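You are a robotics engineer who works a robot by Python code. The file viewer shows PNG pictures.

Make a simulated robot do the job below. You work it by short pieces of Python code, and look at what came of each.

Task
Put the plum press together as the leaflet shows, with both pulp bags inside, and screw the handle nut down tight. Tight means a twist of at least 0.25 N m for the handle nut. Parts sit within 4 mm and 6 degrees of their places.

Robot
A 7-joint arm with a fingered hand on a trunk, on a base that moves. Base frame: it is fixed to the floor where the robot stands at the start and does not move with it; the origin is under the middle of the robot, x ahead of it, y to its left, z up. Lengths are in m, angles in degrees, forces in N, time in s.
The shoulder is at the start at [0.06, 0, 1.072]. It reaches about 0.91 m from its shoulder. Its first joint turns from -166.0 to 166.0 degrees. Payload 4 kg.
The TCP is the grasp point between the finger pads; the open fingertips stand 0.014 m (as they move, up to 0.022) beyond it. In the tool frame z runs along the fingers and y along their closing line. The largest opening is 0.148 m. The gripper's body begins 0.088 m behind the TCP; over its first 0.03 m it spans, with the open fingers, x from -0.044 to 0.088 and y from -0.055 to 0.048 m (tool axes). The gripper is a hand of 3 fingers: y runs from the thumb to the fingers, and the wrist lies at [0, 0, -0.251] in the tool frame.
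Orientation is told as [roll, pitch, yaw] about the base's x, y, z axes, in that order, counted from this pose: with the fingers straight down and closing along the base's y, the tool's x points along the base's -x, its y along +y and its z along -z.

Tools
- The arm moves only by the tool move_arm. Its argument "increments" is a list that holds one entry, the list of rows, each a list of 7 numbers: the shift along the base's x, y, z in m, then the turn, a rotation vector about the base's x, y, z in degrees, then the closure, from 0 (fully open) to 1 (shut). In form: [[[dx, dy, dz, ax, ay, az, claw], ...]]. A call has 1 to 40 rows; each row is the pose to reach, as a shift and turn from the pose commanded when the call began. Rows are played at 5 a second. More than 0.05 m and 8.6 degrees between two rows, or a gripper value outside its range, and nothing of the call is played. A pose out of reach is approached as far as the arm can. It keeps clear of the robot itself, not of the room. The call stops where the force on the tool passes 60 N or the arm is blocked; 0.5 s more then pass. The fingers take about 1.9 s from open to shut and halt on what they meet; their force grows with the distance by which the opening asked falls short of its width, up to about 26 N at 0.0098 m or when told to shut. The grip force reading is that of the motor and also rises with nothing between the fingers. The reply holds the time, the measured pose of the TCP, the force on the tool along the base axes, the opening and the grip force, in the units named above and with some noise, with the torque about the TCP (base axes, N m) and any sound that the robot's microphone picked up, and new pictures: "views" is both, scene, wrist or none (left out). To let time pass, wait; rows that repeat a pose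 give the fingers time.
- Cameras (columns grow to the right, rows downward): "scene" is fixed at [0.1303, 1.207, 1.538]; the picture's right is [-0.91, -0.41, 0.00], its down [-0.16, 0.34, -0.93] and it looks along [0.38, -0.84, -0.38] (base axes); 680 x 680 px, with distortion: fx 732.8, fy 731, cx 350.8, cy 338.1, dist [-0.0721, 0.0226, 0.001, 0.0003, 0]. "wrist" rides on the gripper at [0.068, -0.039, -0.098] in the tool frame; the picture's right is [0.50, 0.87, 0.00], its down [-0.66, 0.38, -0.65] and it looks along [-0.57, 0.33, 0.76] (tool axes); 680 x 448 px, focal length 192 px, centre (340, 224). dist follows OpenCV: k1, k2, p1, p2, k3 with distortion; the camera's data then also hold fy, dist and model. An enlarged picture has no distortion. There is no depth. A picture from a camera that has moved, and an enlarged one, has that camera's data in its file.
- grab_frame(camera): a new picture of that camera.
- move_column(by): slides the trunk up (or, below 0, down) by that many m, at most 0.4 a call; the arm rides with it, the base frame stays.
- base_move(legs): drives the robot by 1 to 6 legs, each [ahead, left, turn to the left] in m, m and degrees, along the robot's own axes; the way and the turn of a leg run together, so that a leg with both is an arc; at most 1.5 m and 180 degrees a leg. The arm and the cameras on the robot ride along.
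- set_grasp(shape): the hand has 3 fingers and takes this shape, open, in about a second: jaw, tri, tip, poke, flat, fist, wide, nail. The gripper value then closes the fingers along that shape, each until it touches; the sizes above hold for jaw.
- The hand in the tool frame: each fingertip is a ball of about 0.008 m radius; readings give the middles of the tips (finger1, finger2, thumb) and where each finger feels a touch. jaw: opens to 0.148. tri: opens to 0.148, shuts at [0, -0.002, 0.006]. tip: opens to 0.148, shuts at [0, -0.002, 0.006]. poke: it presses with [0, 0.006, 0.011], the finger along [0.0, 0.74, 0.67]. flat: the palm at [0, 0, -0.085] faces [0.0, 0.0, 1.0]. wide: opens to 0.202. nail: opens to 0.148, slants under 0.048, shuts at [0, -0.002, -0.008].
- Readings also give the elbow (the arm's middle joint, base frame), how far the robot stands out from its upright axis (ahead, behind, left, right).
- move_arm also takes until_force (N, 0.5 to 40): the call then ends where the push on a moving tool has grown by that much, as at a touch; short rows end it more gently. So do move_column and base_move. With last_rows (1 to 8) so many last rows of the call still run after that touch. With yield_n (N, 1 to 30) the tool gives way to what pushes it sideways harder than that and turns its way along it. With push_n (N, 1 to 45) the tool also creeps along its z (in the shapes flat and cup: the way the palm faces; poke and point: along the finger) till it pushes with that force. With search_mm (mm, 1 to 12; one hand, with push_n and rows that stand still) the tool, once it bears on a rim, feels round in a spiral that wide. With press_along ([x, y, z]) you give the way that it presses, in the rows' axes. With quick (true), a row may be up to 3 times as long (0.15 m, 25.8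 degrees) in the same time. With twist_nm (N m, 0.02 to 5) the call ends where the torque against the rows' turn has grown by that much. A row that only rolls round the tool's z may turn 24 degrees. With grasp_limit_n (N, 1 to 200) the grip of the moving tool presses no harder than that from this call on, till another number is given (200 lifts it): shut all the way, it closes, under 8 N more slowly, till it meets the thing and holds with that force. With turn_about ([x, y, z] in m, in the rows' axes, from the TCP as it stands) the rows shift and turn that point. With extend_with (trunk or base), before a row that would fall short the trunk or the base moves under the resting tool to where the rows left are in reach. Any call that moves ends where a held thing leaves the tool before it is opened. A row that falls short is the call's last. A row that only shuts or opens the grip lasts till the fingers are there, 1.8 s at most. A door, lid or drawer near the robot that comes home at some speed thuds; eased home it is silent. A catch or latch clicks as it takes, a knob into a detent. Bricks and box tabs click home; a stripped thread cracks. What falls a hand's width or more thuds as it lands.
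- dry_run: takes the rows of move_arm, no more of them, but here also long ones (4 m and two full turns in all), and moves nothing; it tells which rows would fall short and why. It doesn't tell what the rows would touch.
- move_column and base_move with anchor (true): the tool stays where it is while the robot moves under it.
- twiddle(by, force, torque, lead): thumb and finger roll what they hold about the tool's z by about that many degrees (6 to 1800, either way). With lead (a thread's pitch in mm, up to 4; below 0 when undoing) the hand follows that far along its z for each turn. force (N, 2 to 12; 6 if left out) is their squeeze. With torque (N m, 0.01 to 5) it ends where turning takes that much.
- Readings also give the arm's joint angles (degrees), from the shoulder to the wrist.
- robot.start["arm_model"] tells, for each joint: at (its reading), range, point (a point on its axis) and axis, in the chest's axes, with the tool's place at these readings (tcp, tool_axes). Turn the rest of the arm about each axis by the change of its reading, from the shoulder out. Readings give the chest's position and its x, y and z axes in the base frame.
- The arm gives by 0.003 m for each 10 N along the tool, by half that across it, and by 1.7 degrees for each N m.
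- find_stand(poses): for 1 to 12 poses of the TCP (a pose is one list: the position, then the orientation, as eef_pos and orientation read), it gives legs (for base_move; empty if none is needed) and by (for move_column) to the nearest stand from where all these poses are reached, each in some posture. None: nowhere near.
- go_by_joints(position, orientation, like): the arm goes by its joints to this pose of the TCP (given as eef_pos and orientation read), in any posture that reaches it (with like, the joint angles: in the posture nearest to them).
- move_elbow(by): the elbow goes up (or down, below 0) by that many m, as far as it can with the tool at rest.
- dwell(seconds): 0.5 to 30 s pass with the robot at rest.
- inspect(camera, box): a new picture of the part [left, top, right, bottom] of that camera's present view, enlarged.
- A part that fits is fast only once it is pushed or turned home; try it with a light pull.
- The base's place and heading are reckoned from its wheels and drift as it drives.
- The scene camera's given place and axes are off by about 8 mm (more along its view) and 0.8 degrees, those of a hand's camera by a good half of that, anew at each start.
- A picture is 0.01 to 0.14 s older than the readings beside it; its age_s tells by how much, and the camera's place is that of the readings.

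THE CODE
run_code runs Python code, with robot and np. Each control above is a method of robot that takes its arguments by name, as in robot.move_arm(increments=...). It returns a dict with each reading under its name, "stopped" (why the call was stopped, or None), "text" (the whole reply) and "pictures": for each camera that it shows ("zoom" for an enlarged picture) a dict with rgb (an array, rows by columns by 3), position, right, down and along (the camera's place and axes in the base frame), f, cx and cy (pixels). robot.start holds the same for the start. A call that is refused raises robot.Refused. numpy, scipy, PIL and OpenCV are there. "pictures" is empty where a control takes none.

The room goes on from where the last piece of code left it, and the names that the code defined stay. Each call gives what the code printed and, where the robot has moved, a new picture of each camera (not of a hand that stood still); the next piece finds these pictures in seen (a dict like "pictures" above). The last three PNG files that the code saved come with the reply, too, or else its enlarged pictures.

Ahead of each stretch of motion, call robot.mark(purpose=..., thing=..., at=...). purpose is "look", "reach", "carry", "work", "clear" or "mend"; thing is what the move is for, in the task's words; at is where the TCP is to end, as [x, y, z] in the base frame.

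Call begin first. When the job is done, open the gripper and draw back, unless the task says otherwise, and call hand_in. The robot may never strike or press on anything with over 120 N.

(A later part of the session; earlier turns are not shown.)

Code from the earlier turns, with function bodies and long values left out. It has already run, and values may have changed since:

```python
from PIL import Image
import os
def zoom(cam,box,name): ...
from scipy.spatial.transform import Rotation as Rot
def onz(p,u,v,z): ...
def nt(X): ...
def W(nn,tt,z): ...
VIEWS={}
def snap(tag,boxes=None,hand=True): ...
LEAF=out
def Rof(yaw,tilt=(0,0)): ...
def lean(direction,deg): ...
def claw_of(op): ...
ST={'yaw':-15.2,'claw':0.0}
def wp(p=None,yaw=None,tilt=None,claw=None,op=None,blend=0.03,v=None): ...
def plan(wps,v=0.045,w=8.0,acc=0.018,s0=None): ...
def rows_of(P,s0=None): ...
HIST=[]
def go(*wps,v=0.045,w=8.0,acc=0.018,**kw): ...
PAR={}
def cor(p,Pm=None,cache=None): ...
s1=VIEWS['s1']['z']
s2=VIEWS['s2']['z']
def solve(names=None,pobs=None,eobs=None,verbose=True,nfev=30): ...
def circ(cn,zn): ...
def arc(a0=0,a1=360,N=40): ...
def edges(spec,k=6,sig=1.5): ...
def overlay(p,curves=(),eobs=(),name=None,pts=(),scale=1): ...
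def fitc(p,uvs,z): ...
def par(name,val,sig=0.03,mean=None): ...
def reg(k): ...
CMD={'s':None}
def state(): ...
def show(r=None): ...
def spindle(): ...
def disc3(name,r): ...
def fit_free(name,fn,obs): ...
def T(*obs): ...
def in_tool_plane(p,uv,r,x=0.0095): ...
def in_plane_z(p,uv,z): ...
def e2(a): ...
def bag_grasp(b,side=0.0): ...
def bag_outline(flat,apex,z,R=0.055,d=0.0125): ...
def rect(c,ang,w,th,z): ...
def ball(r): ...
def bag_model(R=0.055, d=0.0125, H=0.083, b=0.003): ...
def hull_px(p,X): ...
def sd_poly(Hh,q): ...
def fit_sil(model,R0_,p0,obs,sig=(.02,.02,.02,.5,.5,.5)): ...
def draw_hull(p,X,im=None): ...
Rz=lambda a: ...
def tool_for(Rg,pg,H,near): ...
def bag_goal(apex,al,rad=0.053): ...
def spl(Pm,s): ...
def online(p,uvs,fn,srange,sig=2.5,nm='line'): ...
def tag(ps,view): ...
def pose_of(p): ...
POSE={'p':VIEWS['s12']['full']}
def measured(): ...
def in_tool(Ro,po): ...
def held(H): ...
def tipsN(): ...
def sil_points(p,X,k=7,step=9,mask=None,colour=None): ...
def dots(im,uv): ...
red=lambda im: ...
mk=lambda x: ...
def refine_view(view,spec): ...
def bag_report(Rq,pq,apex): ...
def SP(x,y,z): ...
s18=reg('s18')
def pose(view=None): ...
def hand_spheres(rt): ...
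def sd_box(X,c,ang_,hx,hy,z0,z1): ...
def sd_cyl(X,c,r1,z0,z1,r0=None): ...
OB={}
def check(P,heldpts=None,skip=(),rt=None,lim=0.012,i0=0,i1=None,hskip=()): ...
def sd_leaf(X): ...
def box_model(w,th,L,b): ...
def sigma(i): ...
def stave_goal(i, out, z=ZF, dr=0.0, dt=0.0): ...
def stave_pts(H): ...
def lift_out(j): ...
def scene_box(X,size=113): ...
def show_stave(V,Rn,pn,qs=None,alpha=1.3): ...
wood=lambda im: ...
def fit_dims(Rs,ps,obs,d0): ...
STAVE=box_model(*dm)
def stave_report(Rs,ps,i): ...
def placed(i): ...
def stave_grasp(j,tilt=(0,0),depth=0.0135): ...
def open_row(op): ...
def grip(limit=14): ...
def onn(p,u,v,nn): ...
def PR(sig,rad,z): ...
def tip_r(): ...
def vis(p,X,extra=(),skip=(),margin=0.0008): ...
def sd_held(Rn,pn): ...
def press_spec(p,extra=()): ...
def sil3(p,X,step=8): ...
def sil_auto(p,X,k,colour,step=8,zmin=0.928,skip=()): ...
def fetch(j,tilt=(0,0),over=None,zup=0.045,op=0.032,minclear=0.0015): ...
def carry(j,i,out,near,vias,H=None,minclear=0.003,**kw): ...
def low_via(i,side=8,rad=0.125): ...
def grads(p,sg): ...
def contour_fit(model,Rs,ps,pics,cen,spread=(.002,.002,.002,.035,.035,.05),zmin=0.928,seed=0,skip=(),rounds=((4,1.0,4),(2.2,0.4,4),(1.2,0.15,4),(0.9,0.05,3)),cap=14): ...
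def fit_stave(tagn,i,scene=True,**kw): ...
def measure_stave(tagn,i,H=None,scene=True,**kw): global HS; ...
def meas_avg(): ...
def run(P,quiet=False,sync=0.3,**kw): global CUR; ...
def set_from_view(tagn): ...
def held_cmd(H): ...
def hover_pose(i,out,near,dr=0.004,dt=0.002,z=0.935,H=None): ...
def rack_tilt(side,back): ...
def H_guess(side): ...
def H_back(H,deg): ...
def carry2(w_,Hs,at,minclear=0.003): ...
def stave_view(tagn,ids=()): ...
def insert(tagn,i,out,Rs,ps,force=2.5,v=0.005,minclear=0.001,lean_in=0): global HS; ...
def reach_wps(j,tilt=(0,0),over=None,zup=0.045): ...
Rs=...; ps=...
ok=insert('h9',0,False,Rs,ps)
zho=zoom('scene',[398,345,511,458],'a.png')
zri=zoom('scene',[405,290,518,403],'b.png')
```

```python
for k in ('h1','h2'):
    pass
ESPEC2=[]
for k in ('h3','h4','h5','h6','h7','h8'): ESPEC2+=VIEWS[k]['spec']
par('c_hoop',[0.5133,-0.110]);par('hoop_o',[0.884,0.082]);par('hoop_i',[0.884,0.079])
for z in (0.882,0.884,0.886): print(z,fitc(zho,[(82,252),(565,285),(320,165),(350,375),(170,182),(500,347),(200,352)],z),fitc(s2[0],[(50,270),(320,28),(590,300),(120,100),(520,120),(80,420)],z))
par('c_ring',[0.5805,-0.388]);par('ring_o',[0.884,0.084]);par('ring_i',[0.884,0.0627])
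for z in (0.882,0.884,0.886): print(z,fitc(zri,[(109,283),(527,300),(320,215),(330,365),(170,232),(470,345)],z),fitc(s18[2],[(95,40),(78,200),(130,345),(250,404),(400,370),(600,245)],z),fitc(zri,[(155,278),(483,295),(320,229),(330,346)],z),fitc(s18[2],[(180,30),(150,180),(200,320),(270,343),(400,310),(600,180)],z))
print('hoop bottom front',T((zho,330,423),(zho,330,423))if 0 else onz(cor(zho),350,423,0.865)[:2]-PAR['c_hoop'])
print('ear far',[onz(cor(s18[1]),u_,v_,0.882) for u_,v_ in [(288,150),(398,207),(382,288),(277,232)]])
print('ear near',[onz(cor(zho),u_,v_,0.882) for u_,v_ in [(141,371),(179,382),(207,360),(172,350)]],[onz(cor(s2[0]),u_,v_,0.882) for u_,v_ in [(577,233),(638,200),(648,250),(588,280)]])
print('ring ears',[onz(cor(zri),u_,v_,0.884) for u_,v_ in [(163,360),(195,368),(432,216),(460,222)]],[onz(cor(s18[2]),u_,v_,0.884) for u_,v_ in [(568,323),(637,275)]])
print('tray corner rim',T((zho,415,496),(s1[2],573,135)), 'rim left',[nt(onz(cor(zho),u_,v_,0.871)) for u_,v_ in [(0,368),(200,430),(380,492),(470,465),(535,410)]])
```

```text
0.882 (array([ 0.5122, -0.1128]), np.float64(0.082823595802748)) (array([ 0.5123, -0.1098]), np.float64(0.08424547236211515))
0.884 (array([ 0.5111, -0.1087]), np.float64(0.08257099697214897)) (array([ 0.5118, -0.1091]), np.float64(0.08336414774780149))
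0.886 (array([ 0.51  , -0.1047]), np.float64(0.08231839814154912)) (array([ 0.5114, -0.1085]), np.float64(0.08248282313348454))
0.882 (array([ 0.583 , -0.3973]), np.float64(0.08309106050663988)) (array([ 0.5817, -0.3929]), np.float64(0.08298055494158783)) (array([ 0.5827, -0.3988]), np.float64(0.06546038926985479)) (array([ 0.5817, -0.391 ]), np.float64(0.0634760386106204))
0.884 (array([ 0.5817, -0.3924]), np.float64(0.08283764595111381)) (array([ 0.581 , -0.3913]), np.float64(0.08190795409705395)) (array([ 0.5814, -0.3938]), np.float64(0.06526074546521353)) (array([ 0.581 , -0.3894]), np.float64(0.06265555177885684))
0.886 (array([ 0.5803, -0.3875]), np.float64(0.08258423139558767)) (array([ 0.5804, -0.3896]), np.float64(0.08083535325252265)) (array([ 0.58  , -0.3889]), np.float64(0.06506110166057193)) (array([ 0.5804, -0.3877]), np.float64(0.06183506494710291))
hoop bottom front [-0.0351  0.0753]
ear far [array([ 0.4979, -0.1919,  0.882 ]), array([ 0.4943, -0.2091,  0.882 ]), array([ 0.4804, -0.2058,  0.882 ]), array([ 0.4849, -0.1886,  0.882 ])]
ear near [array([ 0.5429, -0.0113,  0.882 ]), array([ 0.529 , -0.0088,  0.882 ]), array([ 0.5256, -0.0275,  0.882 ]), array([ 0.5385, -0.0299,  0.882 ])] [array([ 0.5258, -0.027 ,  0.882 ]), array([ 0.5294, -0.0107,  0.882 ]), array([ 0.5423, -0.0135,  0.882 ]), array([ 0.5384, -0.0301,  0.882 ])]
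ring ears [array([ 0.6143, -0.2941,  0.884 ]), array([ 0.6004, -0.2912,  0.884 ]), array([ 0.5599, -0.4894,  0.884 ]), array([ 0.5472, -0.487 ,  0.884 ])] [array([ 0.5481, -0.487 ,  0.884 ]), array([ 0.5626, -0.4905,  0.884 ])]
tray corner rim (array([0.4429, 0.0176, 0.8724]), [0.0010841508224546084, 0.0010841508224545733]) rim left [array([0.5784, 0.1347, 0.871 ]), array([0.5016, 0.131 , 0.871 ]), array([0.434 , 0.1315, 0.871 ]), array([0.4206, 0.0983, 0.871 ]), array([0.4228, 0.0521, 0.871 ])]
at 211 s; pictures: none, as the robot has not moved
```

```python
for j in (2,7): pass
HOOP=np.array([0.5118,-0.1091]); PAR['c_hoop'][:]=HOOP; OB.pop('hoop',None)
s=state(); keep=CMD['s'].copy(); CMD['s'][6]=claw_of(0.031)
w_=[wp(s[:3]+[0,0,0.05],tilt=s[4:6]*0.5,blend=0.015),wp(PR(190,0.13,1.085),yaw=s[3]-22,tilt=(0,0),op=0.05,blend=0.05),wp(np.r_[HOOP,0.965],yaw=-44,op=0.1478)]
P=plan(w_,w=8.4); rc,best=check(P); CMD['s']=keep
if min(b[0] for b in best.values())>0:
    robot.mark(purpose='clear',thing='stave',at=[float(x) for x in s[:3]+[0,0,0.05]])
    open_row(0.031)
    robot.mark(purpose='reach',thing='hoop',at=[float(HOOP[0]),float(HOOP[1]),0.88])
    r=go(*w_,w=8.4)
    r=robot.set_grasp(shape='wide'); CUR=r; HIST.append(r); ST['claw']=0; CMD['s'][6]=0; POSE['p']=robot.grab_frame(camera='wrist')['pictures']['wrist']; show()
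    zz=zoom('scene',[180,345,330,495],'a.png'); tag([zz],'scene')
    im=zz['rgb']
    for i in range(10): Rg,pg=stave_goal(i,False); im=draw_hull(zz,STAVE@Rg.T+pg,im)
    Image.fromarray(im).save('b.png')
```

```text
16 rows; reach 0.5486 at 2.0; near: {'spindle': (np.float64(3.2), 0.0, 'h20'), 'pl1': (np.float64(9.5), 1.25, 'h0'), 'pl9': (np.float64(9.7), 0.0, 'h8'), 'pl0': (np.float64(4.4), 1.25, 'h16')}
t 216.2 p [0.5119, -0.1108, 0.9642] yaw -43.9 tilt [-0.1 -0. ] F [0.9, 0.2, -0.2] T [-0.01, 0.05, 0.01] op 0.1342 gf 0.1 q [22.8, 20.3, 5.4, 124.2, -3.2, 35.6, -76.3] trunk 0.002
   tips [[0.0689, 0.04, 0.0063], [-0.069, 0.04, 0.0062], [0.0001, -0.0784, 0.0063]]
   tcp [ 0.5123 -0.1106  0.9641] meas-cmd [ 0.5 -1.5 -0.9] [ 0.  -0.  -0.2]
t 217.1 p [0.5119, -0.1104, 0.9643] yaw -43.9 tilt [-0.1 -0. ] F [0.3, -0.3, 0.2] T [0.01, -0.03, -0.03] op 0.2009 gf 0.0 q [22.6, 20.2, 5.4, 124.3, -3.4, 35.6, -76.1] trunk 0.002
   tips [[0.093, 0.0541, -0.0111], [-0.0949, 0.0552, -0.0121], [-0.0001, -0.1102, -0.0137]]
at 217 s; pictures: scene, wrist, a.png, b.png
```

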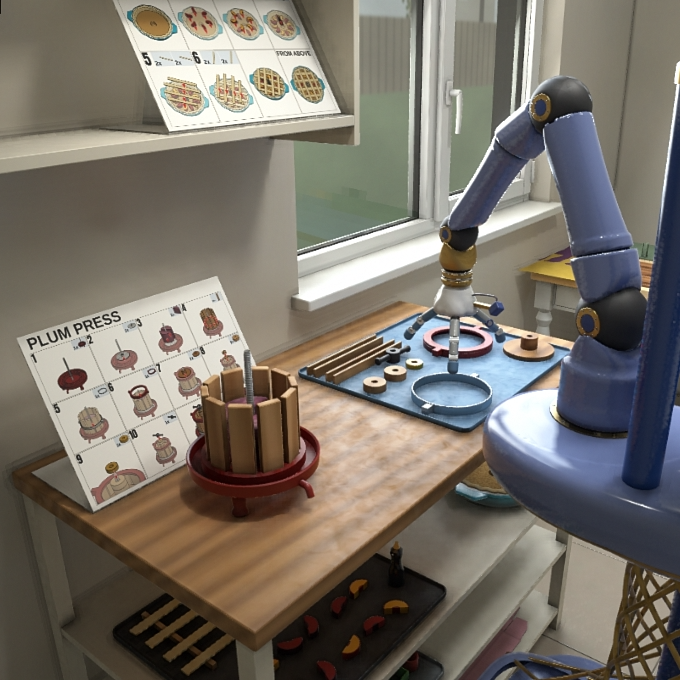

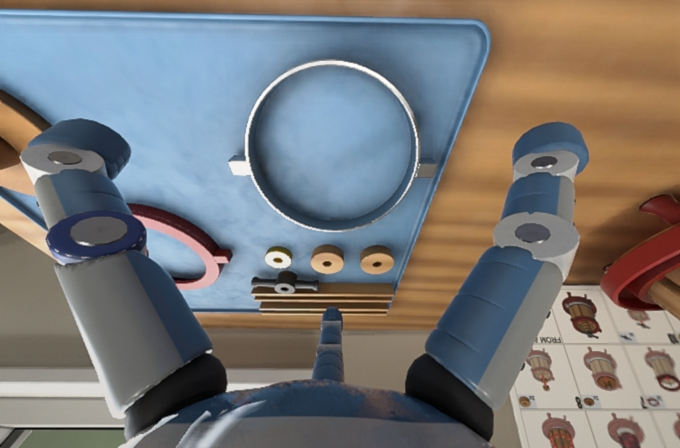

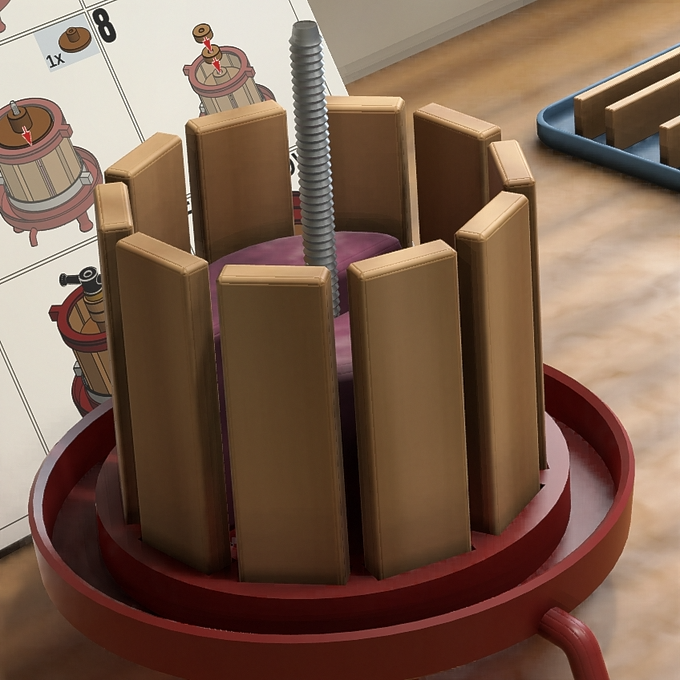

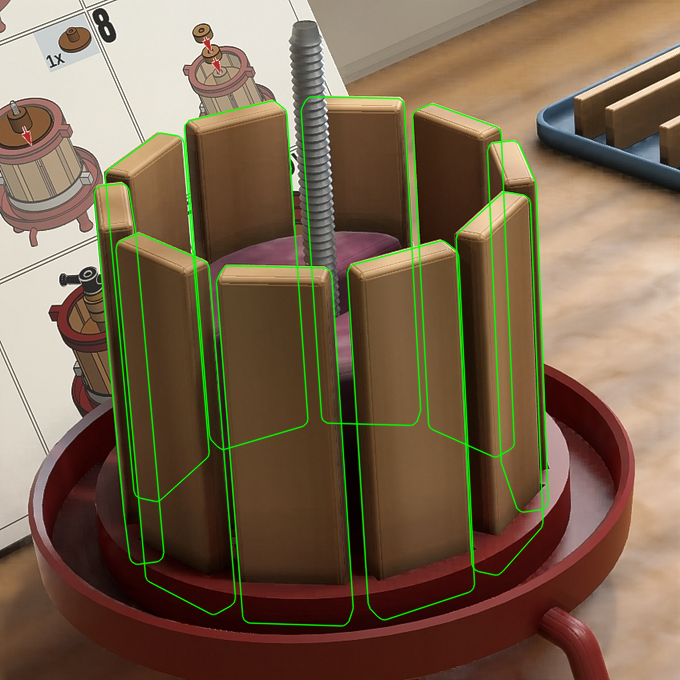

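```python
V=snap('k0',[(215,50,450,240),(240,225,410,310)]); k0=reg('k0')
par('hoop_i',[0.884,0.0795],[0.001,0.01]); par('hoop_o',[0.884,0.083],[0.001,0.01])
for k in (5,3):
    eo=edges([(k0[0],circ('c_hoop','hoop_i'),arc(N=60),'hi'),(k0[0],circ('c_hoop','hoop_o'),arc(N=60),'ho')],min(k,3)); solve(['c_hoop','hoop_i','hoop_o'],[],eo,verbose=(k==3))
Image.fromarray(np.vstack([overlay(k0[0],eobs=eo),overlay(k0[1],pts=[PAR[k] for k in ('blockA','blockB','washer','nut')])])).save('a.png')
def cw(op): return float(1-op/0.202)
h=PAR['c_hoop'].copy()
r=go(wp(np.r_[h,0.93],claw=cw(0.18),tilt=(0,0)),wp(np.r_[h,0.883]),v=0.03)
print((tipsN()-np.r_[h,0]),tip_r())
```

```text
cost 38.3 n 123
  c_hoop [ 0.512  -0.1096] +- [0.0003 0.0001]
  hoop_i [0.8837 0.08  ] +- [0.0007 0.0003]
  hoop_o [0.8843 0.0823] +- [0.0007 0.0003]
t 218.4 p [0.5114, -0.1088, 0.8814] yaw -43.9 tilt [-0.1  0.1] F [-0.1, 0.1, 0.5] T [-0.03, 0.02, -0.02] op 0.1806 gf 0.1 q [21.1, 32.3, 3.8, 125.3, -5.6, 22.5, -73.9] trunk 0.002
   tips [[0.0838, 0.0489, -0.0028], [-0.0832, 0.0487, -0.0027], [0.0, -0.0973, -0.0043]]
   tcp [ 0.5117 -0.1088  0.8817] meas-cmd [-0.4  0.8 -1.3] [ 0.1 -0.1 -0. ]
[[-0.0265  0.0942  0.8847]
 [ 0.0936 -0.0219  0.8848]
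 [-0.0676 -0.0693  0.8864]] [0.097  0.0964 0.0973]
at 218 s; pictures: scene, wrist, a.png
```

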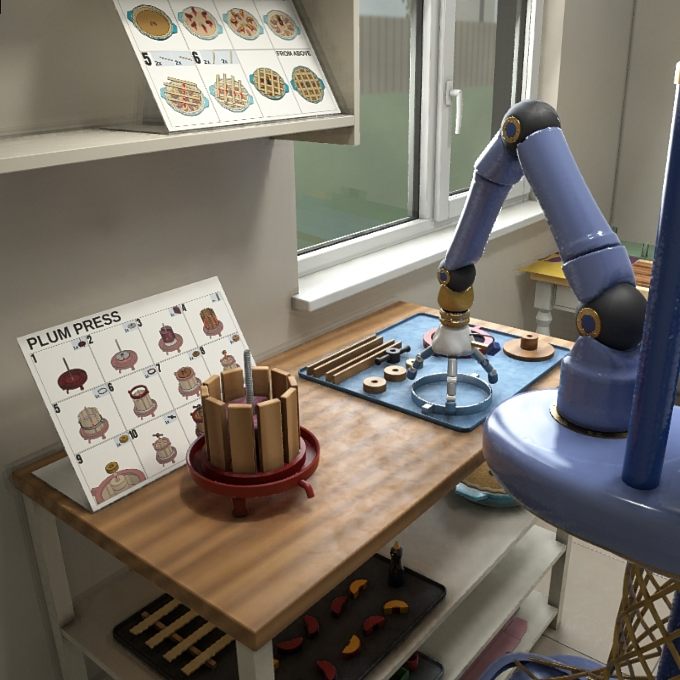

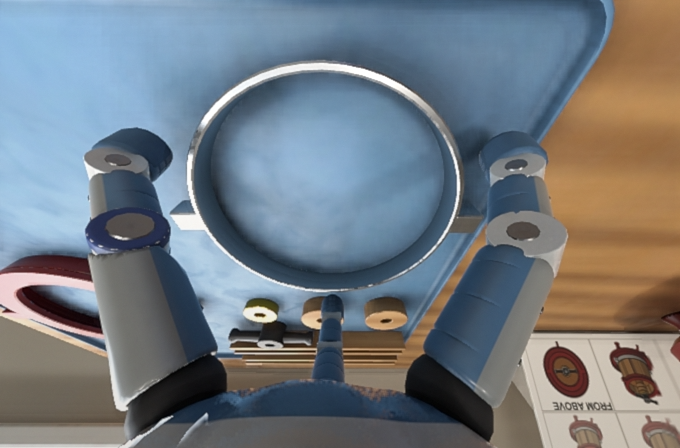

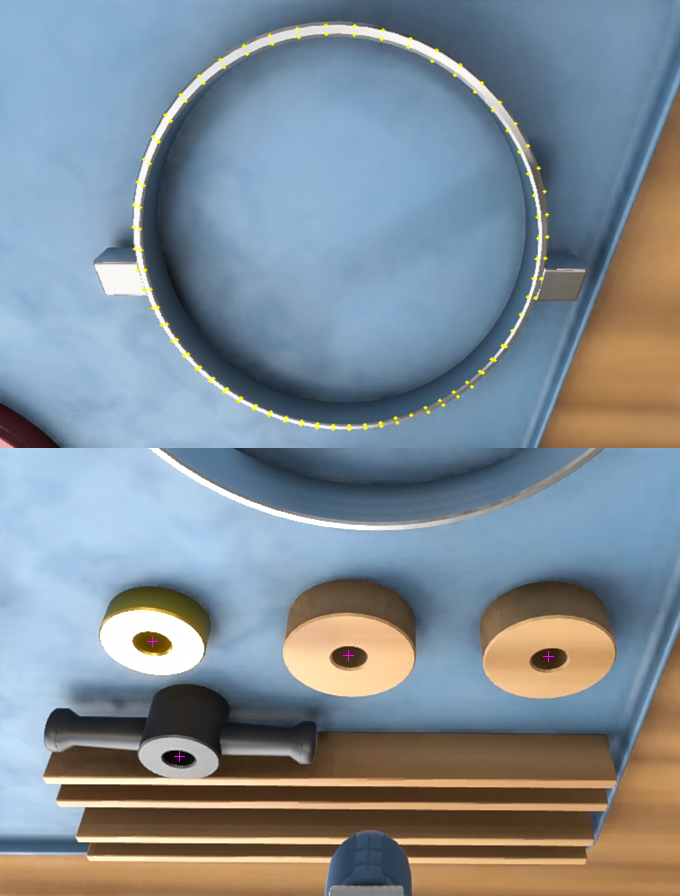

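```python
s=state(); s[:3]+=[0.0002,-0.0005,-0.0032]; s1_=s.copy(); s1_[6]=1.0
r=run(np.array([s,s1_,s1_,s1_]),grasp_limit_n=16)
print((tipsN()-np.r_[h,0]),tip_r())
V=snap('k1',[(165,45,495,310)]); V['scene']=zoom('scene',[390,315,513,438],'a.png'); k1=reg('k1')
_=overlay(k1[0],[circ('c_hoop','hoop_o')],name='b.png')
```

```text
t 219.9 p [0.513, -0.109, 0.8808] yaw -43.9 tilt [-0.1 -0. ] F [0.6, 1.2, 2.3] T [-0.03, 0.04, 0.01] op 0.1627 gf 16.1 q [21.2, 32.6, 3.8, 125.1, -5.7, 22.4, -74.0] trunk 0.002
   tips [[0.077, 0.0442, 0.0023], [-0.076, 0.0438, 0.0028], [0.0002, -0.0877, 0.0017]]
   > mean force: [0.43, 0.6, 1.55]
   > touch: [[0.0706, 0.0411, -0.0025], [-0.071, 0.0404, -0.003], [0.0008, -0.0833, -0.0027]]
   tcp [ 0.5125 -0.1092  0.8811] meas-cmd [0.4 0.7 1.7] [ 0.1 -0.2 -0.1]
[[-0.0248  0.0854  0.8787]
 [ 0.0851 -0.021   0.8787]
 [-0.061  -0.0629  0.8798]] [0.0888 0.0877 0.0877]
at 220 s; pictures: scene, wrist, a.png, b.png
```

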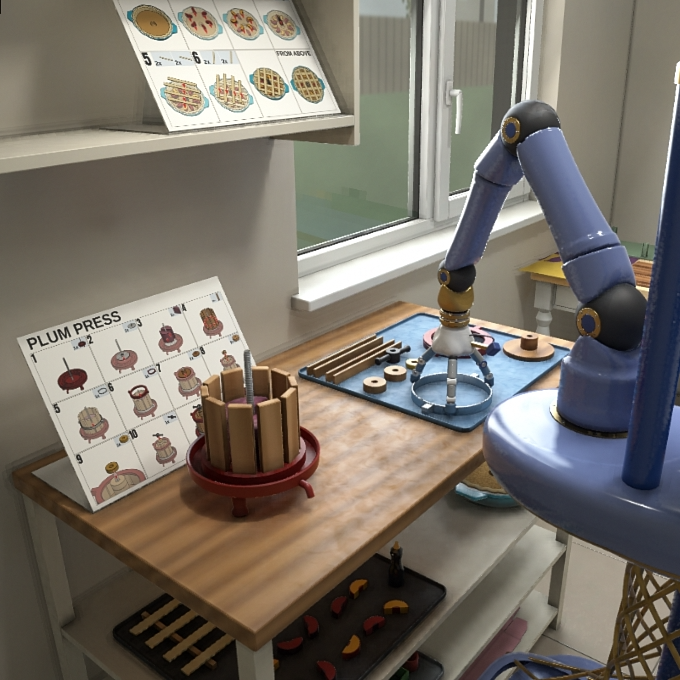

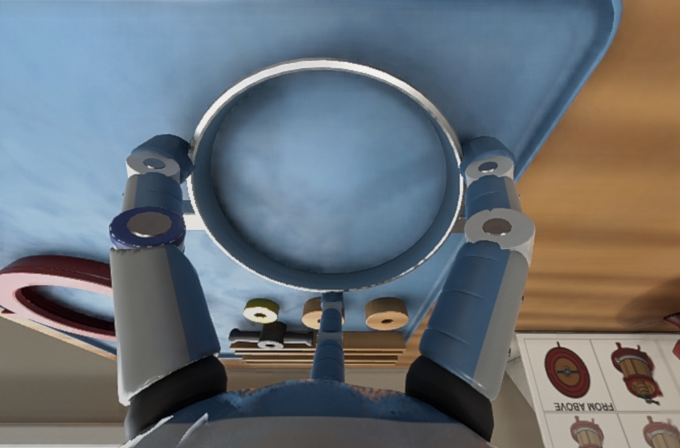

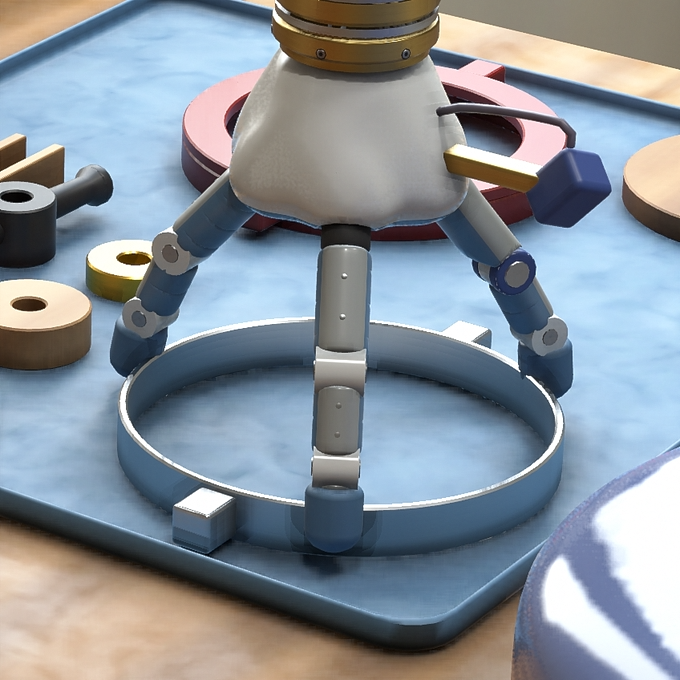

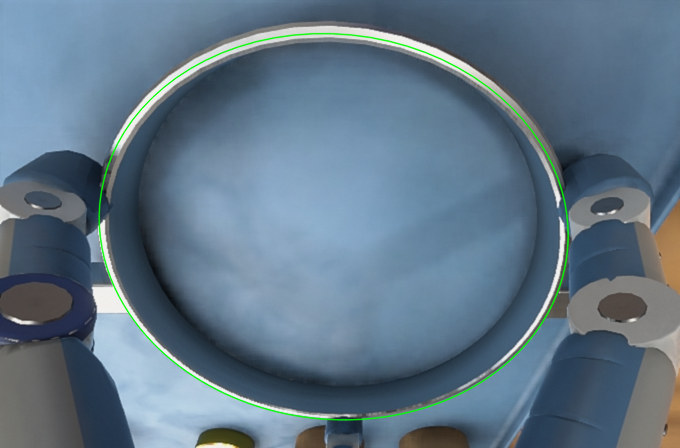

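```python
import inspect as _i
g=robot.grab_frame(camera='wrist'); 
Image.fromarray(g['pictures']['wrist']['rgb']).resize((1360,896),Image.LANCZOS).save('w.png')
za=zoom('scene',[400,290,570,440],'za.png'); zb=zoom('scene',[180,345,330,495],'zb.png')
print(CUR['text'])
```

```text
clock: 219.9
eef_pos: [0.513, -0.109, 0.8808]
orientation: [-0.1, -0.1, -43.9]
wrist_force: [0.6, 1.2, 2.3]
mean force: [0.43, 0.6, 1.55]
torque: [-0.03, 0.04, 0.01]
opening: 0.1627
grip_force: 16.1
shape: wide
fingertips: [[0.077, 0.0442, 0.0023], [-0.076, 0.0438, 0.0028], [0.0002, -0.0877, 0.0017]]
touch: [[0.0706, 0.0411, -0.0025], [-0.071, 0.0404, -0.003], [0.0008, -0.0833, -0.0027]]
joint angles: [21.2, 32.6, 3.8, 125.1, -5.7, 22.4, -74.0]
elbow: [0.3768, -0.0316, 1.4187]
joints allow a turn about the tool's z of: [310.0, -150.0]
trunk travel left (down, up): [-0.588, 0.002]
robot x, y, heading: [0.1443, 0.1076, -15.2]
stands out: [0.509, 0.34, 0.328, 0.311]
chest position: [0.145, 0.1078, 1.1539]
chest axes: [[0.9651, -0.2618, 0.0], [0.2618, 0.9651, -0.0001], [0.0, 0.0001, 1.0]]
at 220 s; pictures: w.png, za.png, zb.png
```

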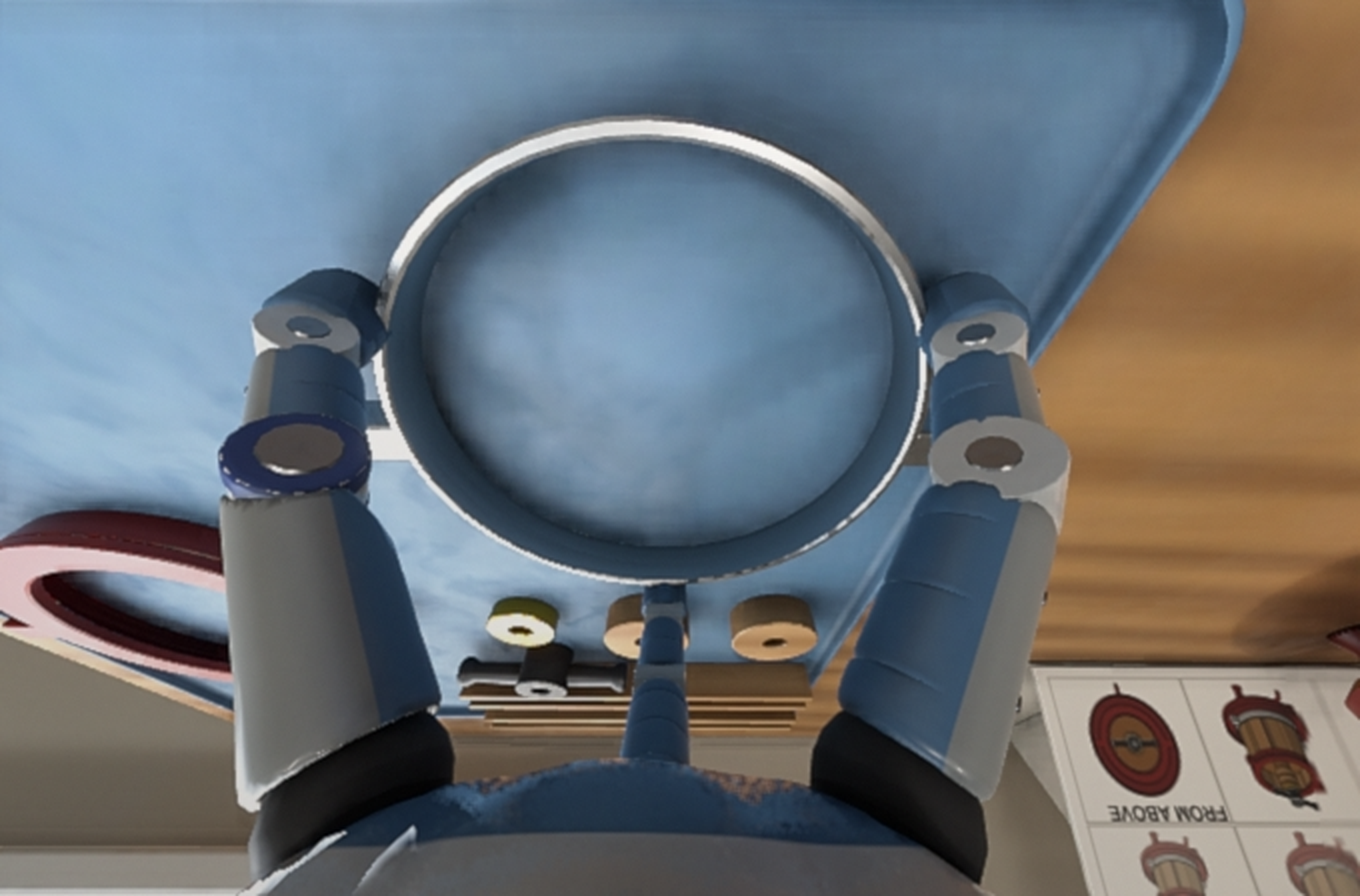

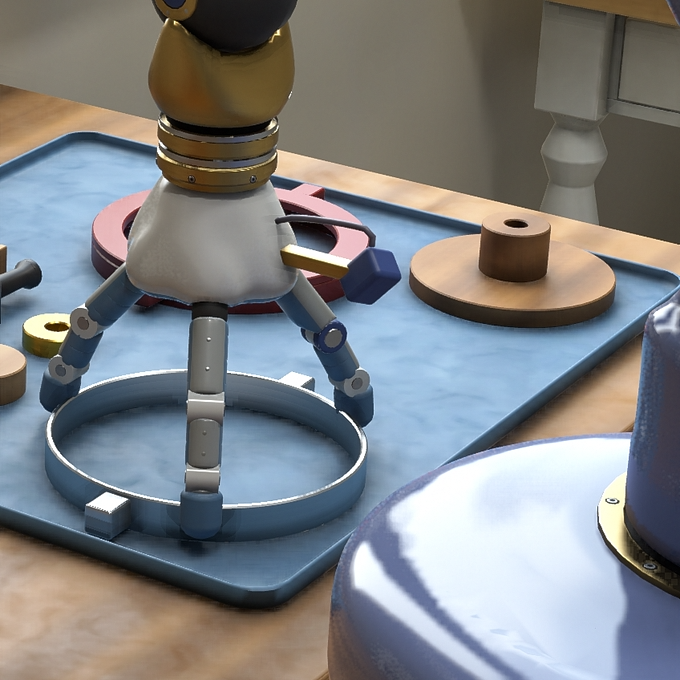

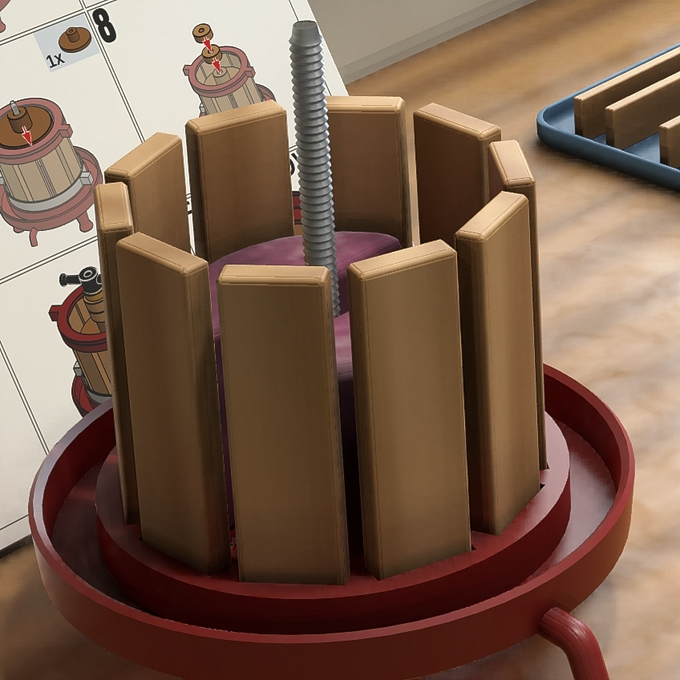

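```python
print(type(LEAF), getattr(LEAF,'shape',None))
L_=np.clip(LEAF,0,255).astype(np.uint8)
Image.fromarray(L_).save('leaf.png')
import glob; print(sorted(glob.glob('*.png'))[:200])
```

```text
<class 'numpy.ndarray'> (1500, 2100, 3)
['a.png', 'b.png', 'base.png', 'c.png', 'h.png', 'l1.png', 'l2.png', 'l3.png', 'l4.png', 'leaf.png', 's.png', 't1.png', 't2.png', 'tray.png', 'w.png', 'w1.png', 'w2.png', 'w3.png', 'wb.png', 'ws.png', 'za.png', 'zb.png']
at 220 s; pictures: none, as the robot has not moved
```

View leaf.png

```text
The path leaf.png is not an absolute path, it should start with `/`. Maybe you meant /leaf.png?
```

```python
print(os.getcwd())
Image.fromarray(L_).resize((1680,1200),Image.LANCZOS).save('l1.png')
```

```text
/workdir/runs/start0
at 220 s; pictures: l1.png
```

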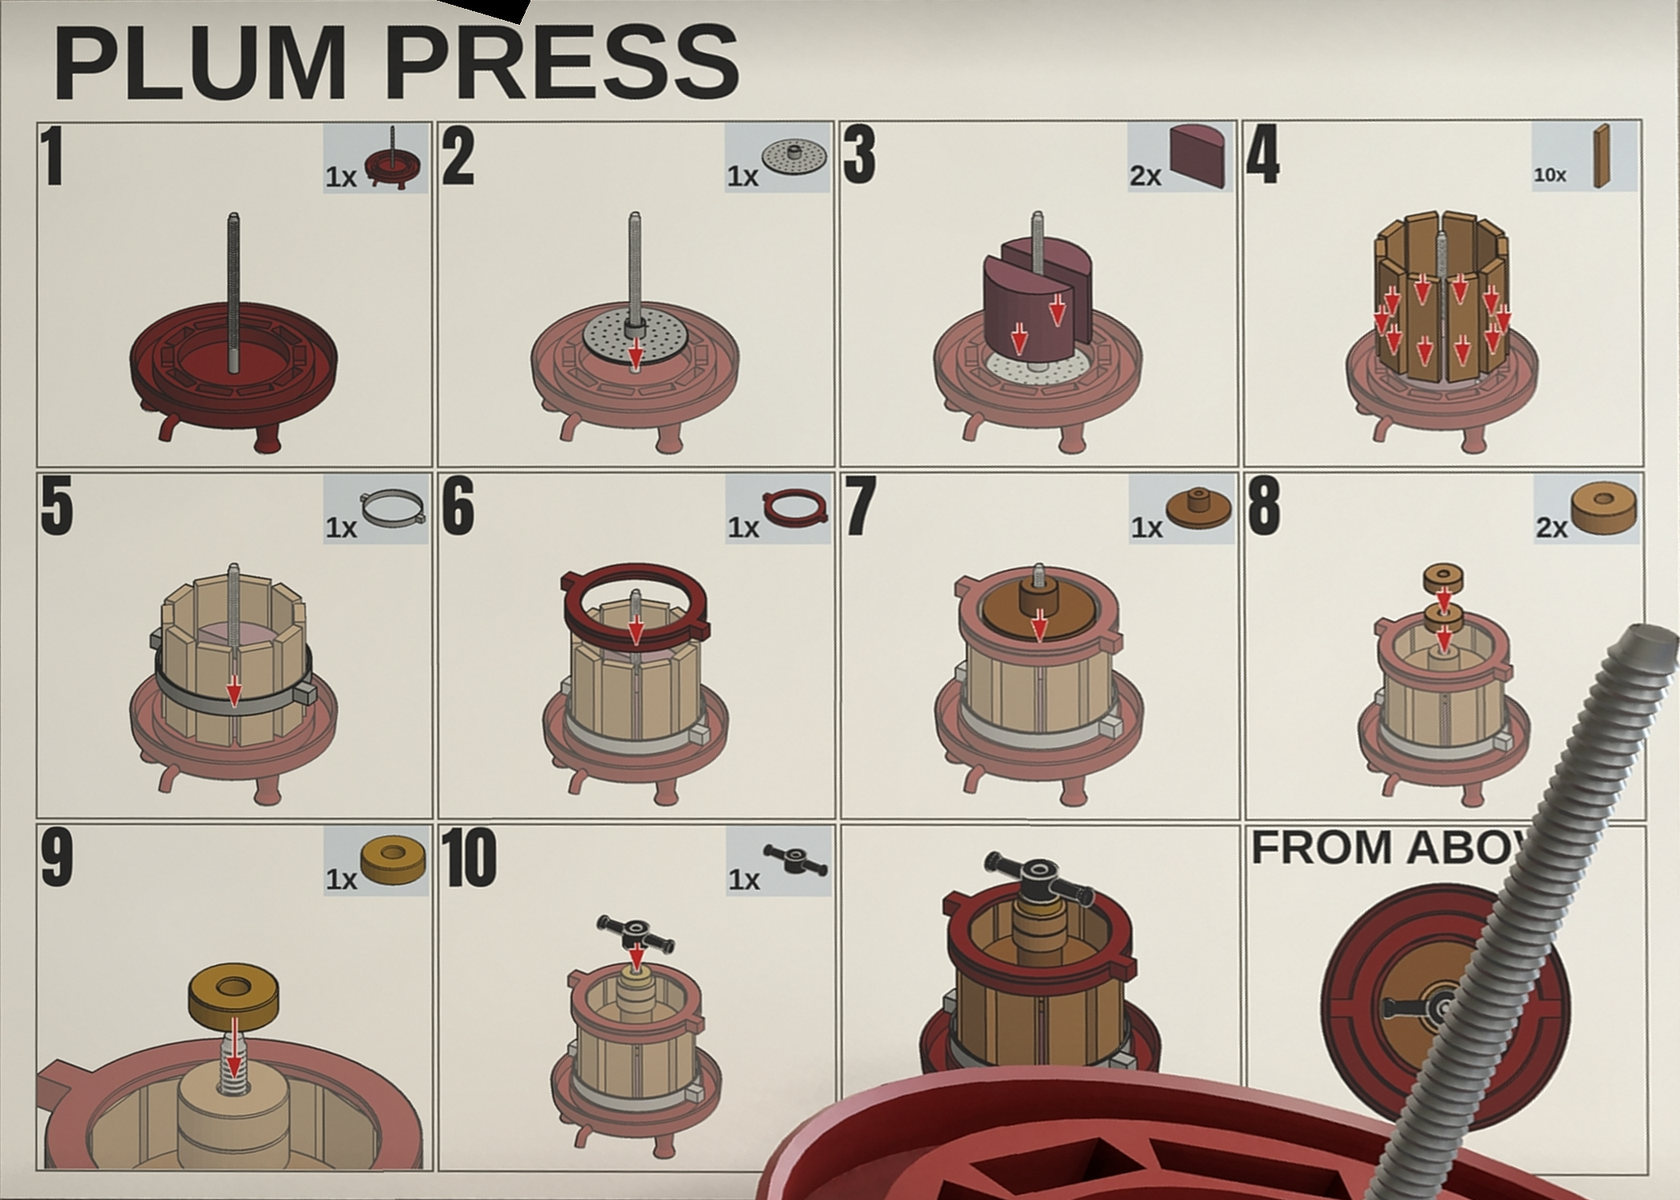

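```python
CP=PAR['c_pr'].copy()
robot.mark(purpose='carry',thing='hoop',at=[float(CP[0]),float(CP[1]),1.035])
s=state()
r=go(wp([s[0],s[1],0.915]),v=0.015,acc=0.006)
za=zoom('scene',[400,290,570,440],'za.png')
Image.fromarray(POSE['p']['rgb']).resize((1360,896),Image.LANCZOS).save('w.png')
```

```text
t 221.3 p [0.5116, -0.1109, 0.9146] yaw -43.9 tilt [-0.1 -0. ] F [0.6, -0.3, -3.2] T [0.0, -0.02, 0.02] op 0.162 gf 16.5 q [22.3, 27.2, 4.9, 125.2, -5.0, 27.7, -74.7] trunk 0.002
   tips [[0.0765, 0.0442, 0.001], [-0.076, 0.0438, 0.0028], [-0.001, -0.0893, 0.002]]
   > touch: [[0.071, 0.0409, -0.0026], [-0.0712, 0.0402, -0.0022], [0.0001, -0.0829, -0.002]]
   tcp [ 0.512  -0.1105  0.9154] meas-cmd [-0.1 -0.6  0.4] [ 0.  -0.1 -0.1]
at 221 s; pictures: scene, wrist, za.png, w.png
```

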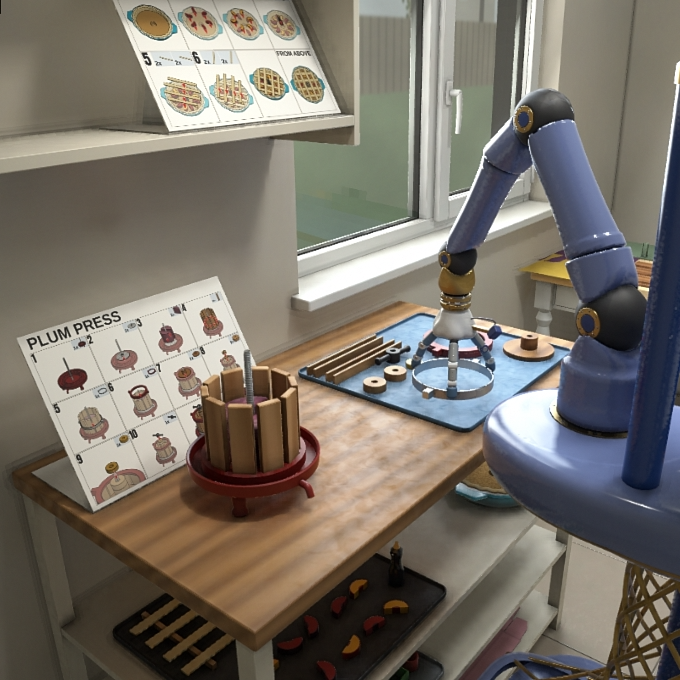

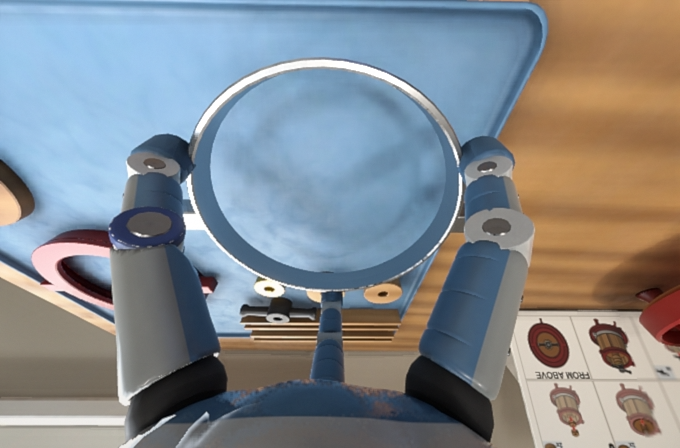

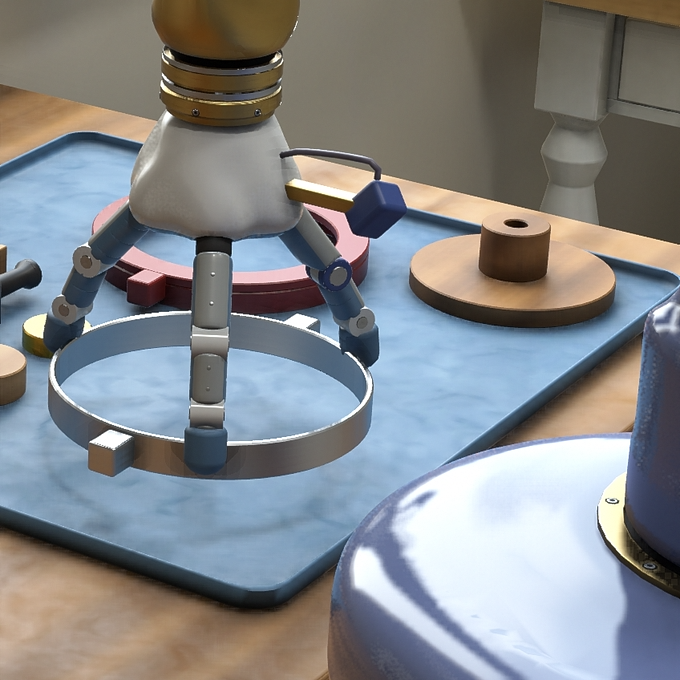

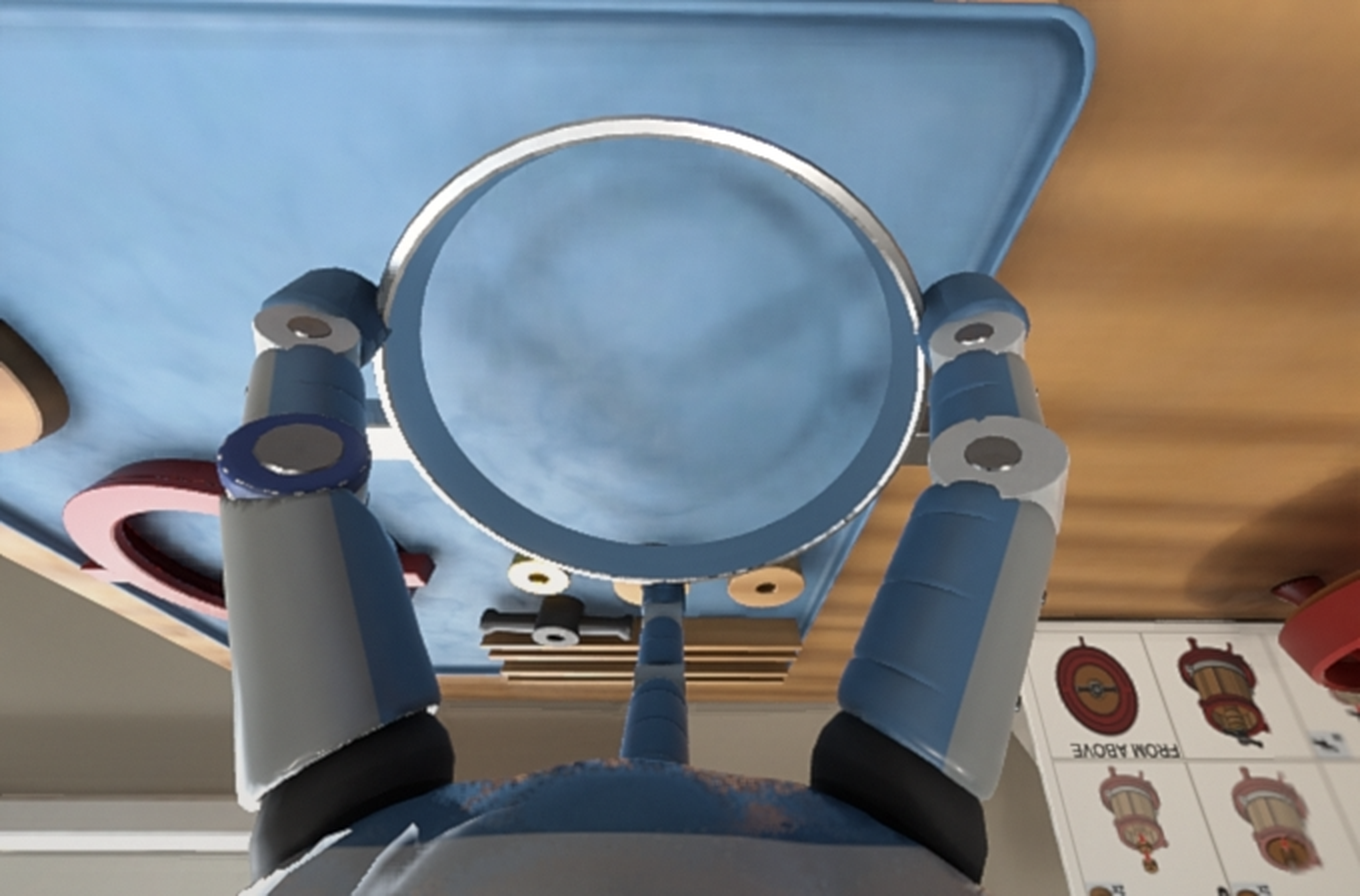

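```python
V=snap('k2',[[170,40,340,210],[320,40,490,210],[170,140,340,310],[320,140,490,310]]); zs_=reg('k2'); par('v_k2',np.zeros(6),1e-5)
Rt,Pt=pose()
def ringfn(name,r,dz):
    # PAR[name]=(x,y,z,rx,ry): centre of the top face and tilt; circle dz along the axis
    def fn(Pm,s):
        a=Pm[name]; R_=Rot.from_rotvec([a[3],a[4],0]).as_matrix()
        rr_=Pm[r[0]][r[1]] if isinstance(r,tuple) else r; dd=Pm[dz[0]][dz[1]] if isinstance(dz,tuple) else dz
        return a[:3]+np.stack([rr_*np.cos(s),rr_*np.sin(s),np.full_like(s,dd)],1)@R_.T
    return fn
par('hp',np.r_[Pt[0],Pt[1],Pt[2]+0.003,0,0],0.05)
par('hpd',np.array([0.080,0.083,-0.019]),0.0008)
cam=ST['yaw']+210
def arcd(a,b,N=30): return np.radians(np.linspace(a,b,N))
for k in (22,10,6):
    spec=[]
    for p in zs_:
        spec+=[(p,ringfn('hp',('hpd',0),('hpd',2)),np.r_[arcd(cam+60,cam+300,60)],'ib'),(p,ringfn('hp',('hpd',0),0),arcd(cam-45,cam+45,30),'it'),(p,ringfn('hp',('hpd',1),0),np.r_[arcd(cam+110,cam+160,15),arcd(cam+200,cam+250,15)],'ot')]
    eo=edges(spec,k); solve(['hp','hpd'],[],eo,verbose=(k==6))
print('in tool',Rt.T@(PAR['hp'][:3]-Pt), 'world off',PAR['hp'][:3]-Pt,np.degrees(PAR['hp'][3:]))
ims=[overlay(p,[ringfn('hp',('hpd',0),('hpd',2)),ringfn('hp',('hpd',0),0),ringfn('hp',('hpd',1),0)],eo) for p in zs_]
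Image.fromarray(np.vstack([np.hstack(ims[:2]),np.hstack(ims[2:])])).save('a.png')
```

```text
cost 72.1 n 176
  hp [ 0.5114 -0.1105  0.917   0.002  -0.0075] +- [0.0006 0.0002 0.0007 0.0015 0.0014]
  hpd [ 0.0807  0.0822 -0.0192] +- [0.0006 0.0006 0.0004]
in tool [ 0.0005 -0.001  -0.0009] world off [-0.0011 -0.0004  0.0009] [ 0.1148 -0.4296]
at 221 s; pictures: a.png
```

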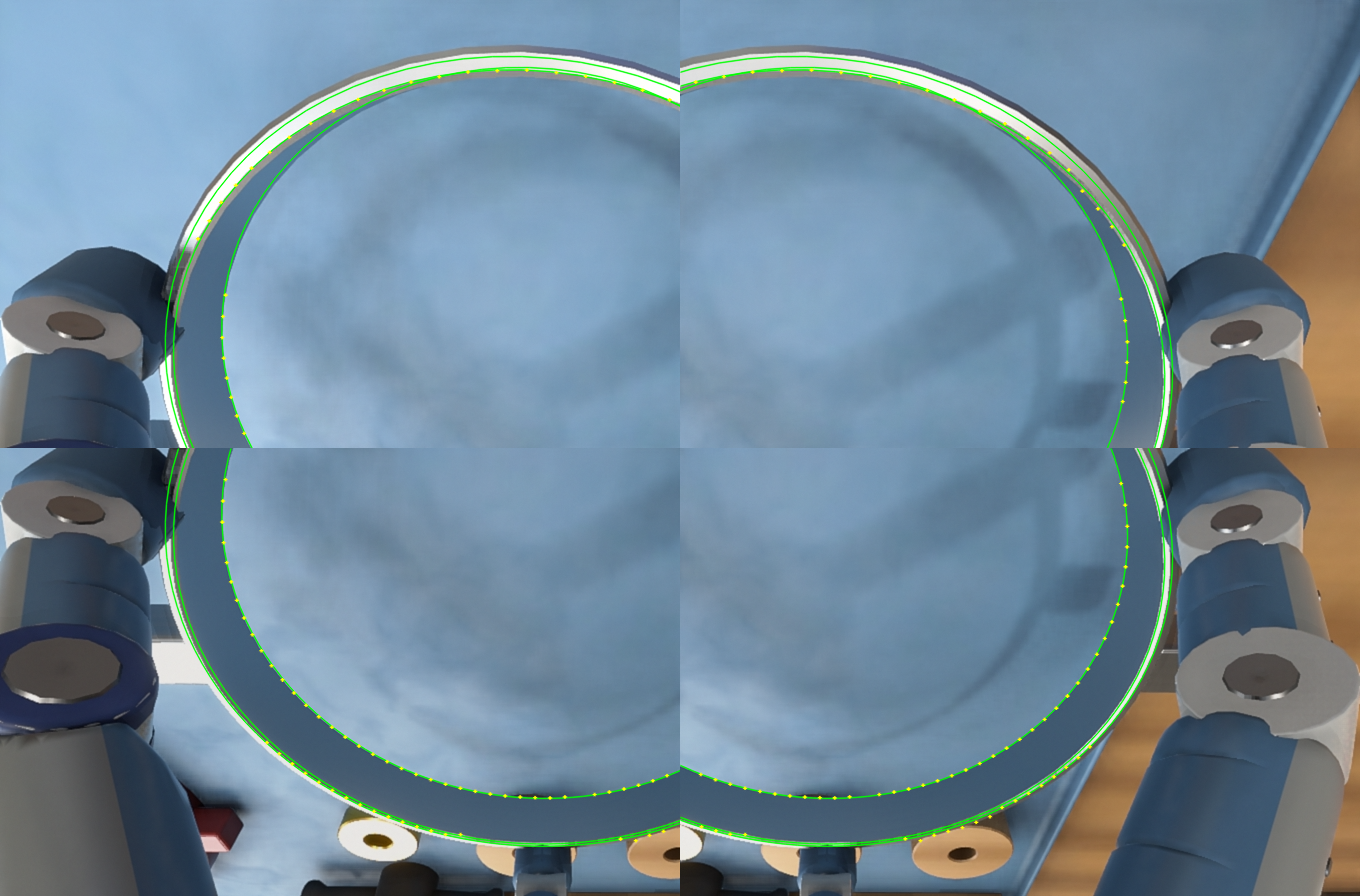

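```python
a_=np.radians(np.arange(0,360,10.))
hp_pts=np.vstack([np.stack([0.083*np.cos(a_),0.083*np.sin(a_),np.full_like(a_,z_)],1) for z_ in (-0.002,0.018)])
ear_t=np.array([Rof(ST['yaw']).T@np.r_[0.102*e2(76.1+d_),-0.018] for d_ in (0,180)])
hp_pts=np.vstack([hp_pts,ear_t])
YH=-45.9
off=Rz(YH-ST['yaw'])[:2,:2]@np.array([-0.0007,-0.0003])
G=CP-off
s=state()
P=plan([wp([s[0]+0.02,s[1]+0.04,1.03],blend=0.08),wp([0.625,0.135,1.137],yaw=YH,tilt=(0,0),blend=0.07),wp([G[0],G[1],1.137],blend=0.018),wp([G[0],G[1],1.070],v=0.02)],v=0.04,acc=0.010)
rr_,b_=check(P,hp_pts,rt=0.088,lim=0.03)
d_=robot.dry_run(increments=[rows_of(P)]); print(d_['text'][:300])
print(np.round(P[:,:4],4))
```

```text
20 rows; reach 0.6080 at 16.0; near: {'spindle': (np.float64(16.0), 14.0, 'held'), 'pl1': (np.float64(9.8), 20.0, 'held'), 'pl2': (np.float64(9.6), 20.0, 'held'), 'pl3': (np.float64(10.2), 20.0, 'held'), 'pl4': (np.float64(10.1), 20.0, 'held'), 'pl5': (np.float64(10.4), 20.0, 'held'), 'pl6': (np.float64(10.6), 20.0, 'held'), 'pl7': (np.float64(10.4), 20.0, 'held'), 'pl8': (np.float64(10.7), 20.0, 'held'), 'pl9': (np.float64(9.9), 20.0, 'held'), 'pl0': (np.float64(9.9), 20.0, 'held')}
every row is in reach
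fingertips at the last pose, as now bent (base frame): [[0.699, 0.412, 1.068], [0.804, 0.303, 1.068], [0.656, 0.265, 1.069]]
[[  0.5135  -0.1071   0.9235 -43.9727]
 [  0.5166  -0.101    0.9412 -43.9727]
 [  0.5215  -0.0912   0.968  -43.9774]
 [  0.5297  -0.0741   1.001  -44.0424]
 [  0.5409  -0.0501   1.0308 -44.1982]
 [  0.5543  -0.021    1.0545 -44.4381]
 [  0.569    0.0115   1.0725 -44.739 ]
 [  0.5839   0.0443   1.0897 -45.0479]
 [  0.5988   0.0772   1.1068 -45.3569]
 [  0.6143   0.1109   1.1217 -45.6247]
 [  0.6307   0.1459   1.1317 -45.804 ]
 [  0.6479   0.1816   1.1365 -45.8908]
 [  0.6654   0.2175   1.137  -45.9   ]
 [  0.683    0.2534   1.137  -45.9   ]
 [  0.7005   0.2892   1.137  -45.9   ]
 [  0.7152   0.3192   1.1355 -45.9   ]
 [  0.7193   0.3275   1.1155 -45.9   ]
 [  0.7193   0.3275   1.0955 -45.9   ]
 [  0.7193   0.3275   1.078  -45.9   ]
 [  0.7193   0.3275   1.07   -45.9   ]]
at 221 s; pictures: scene, wrist
```

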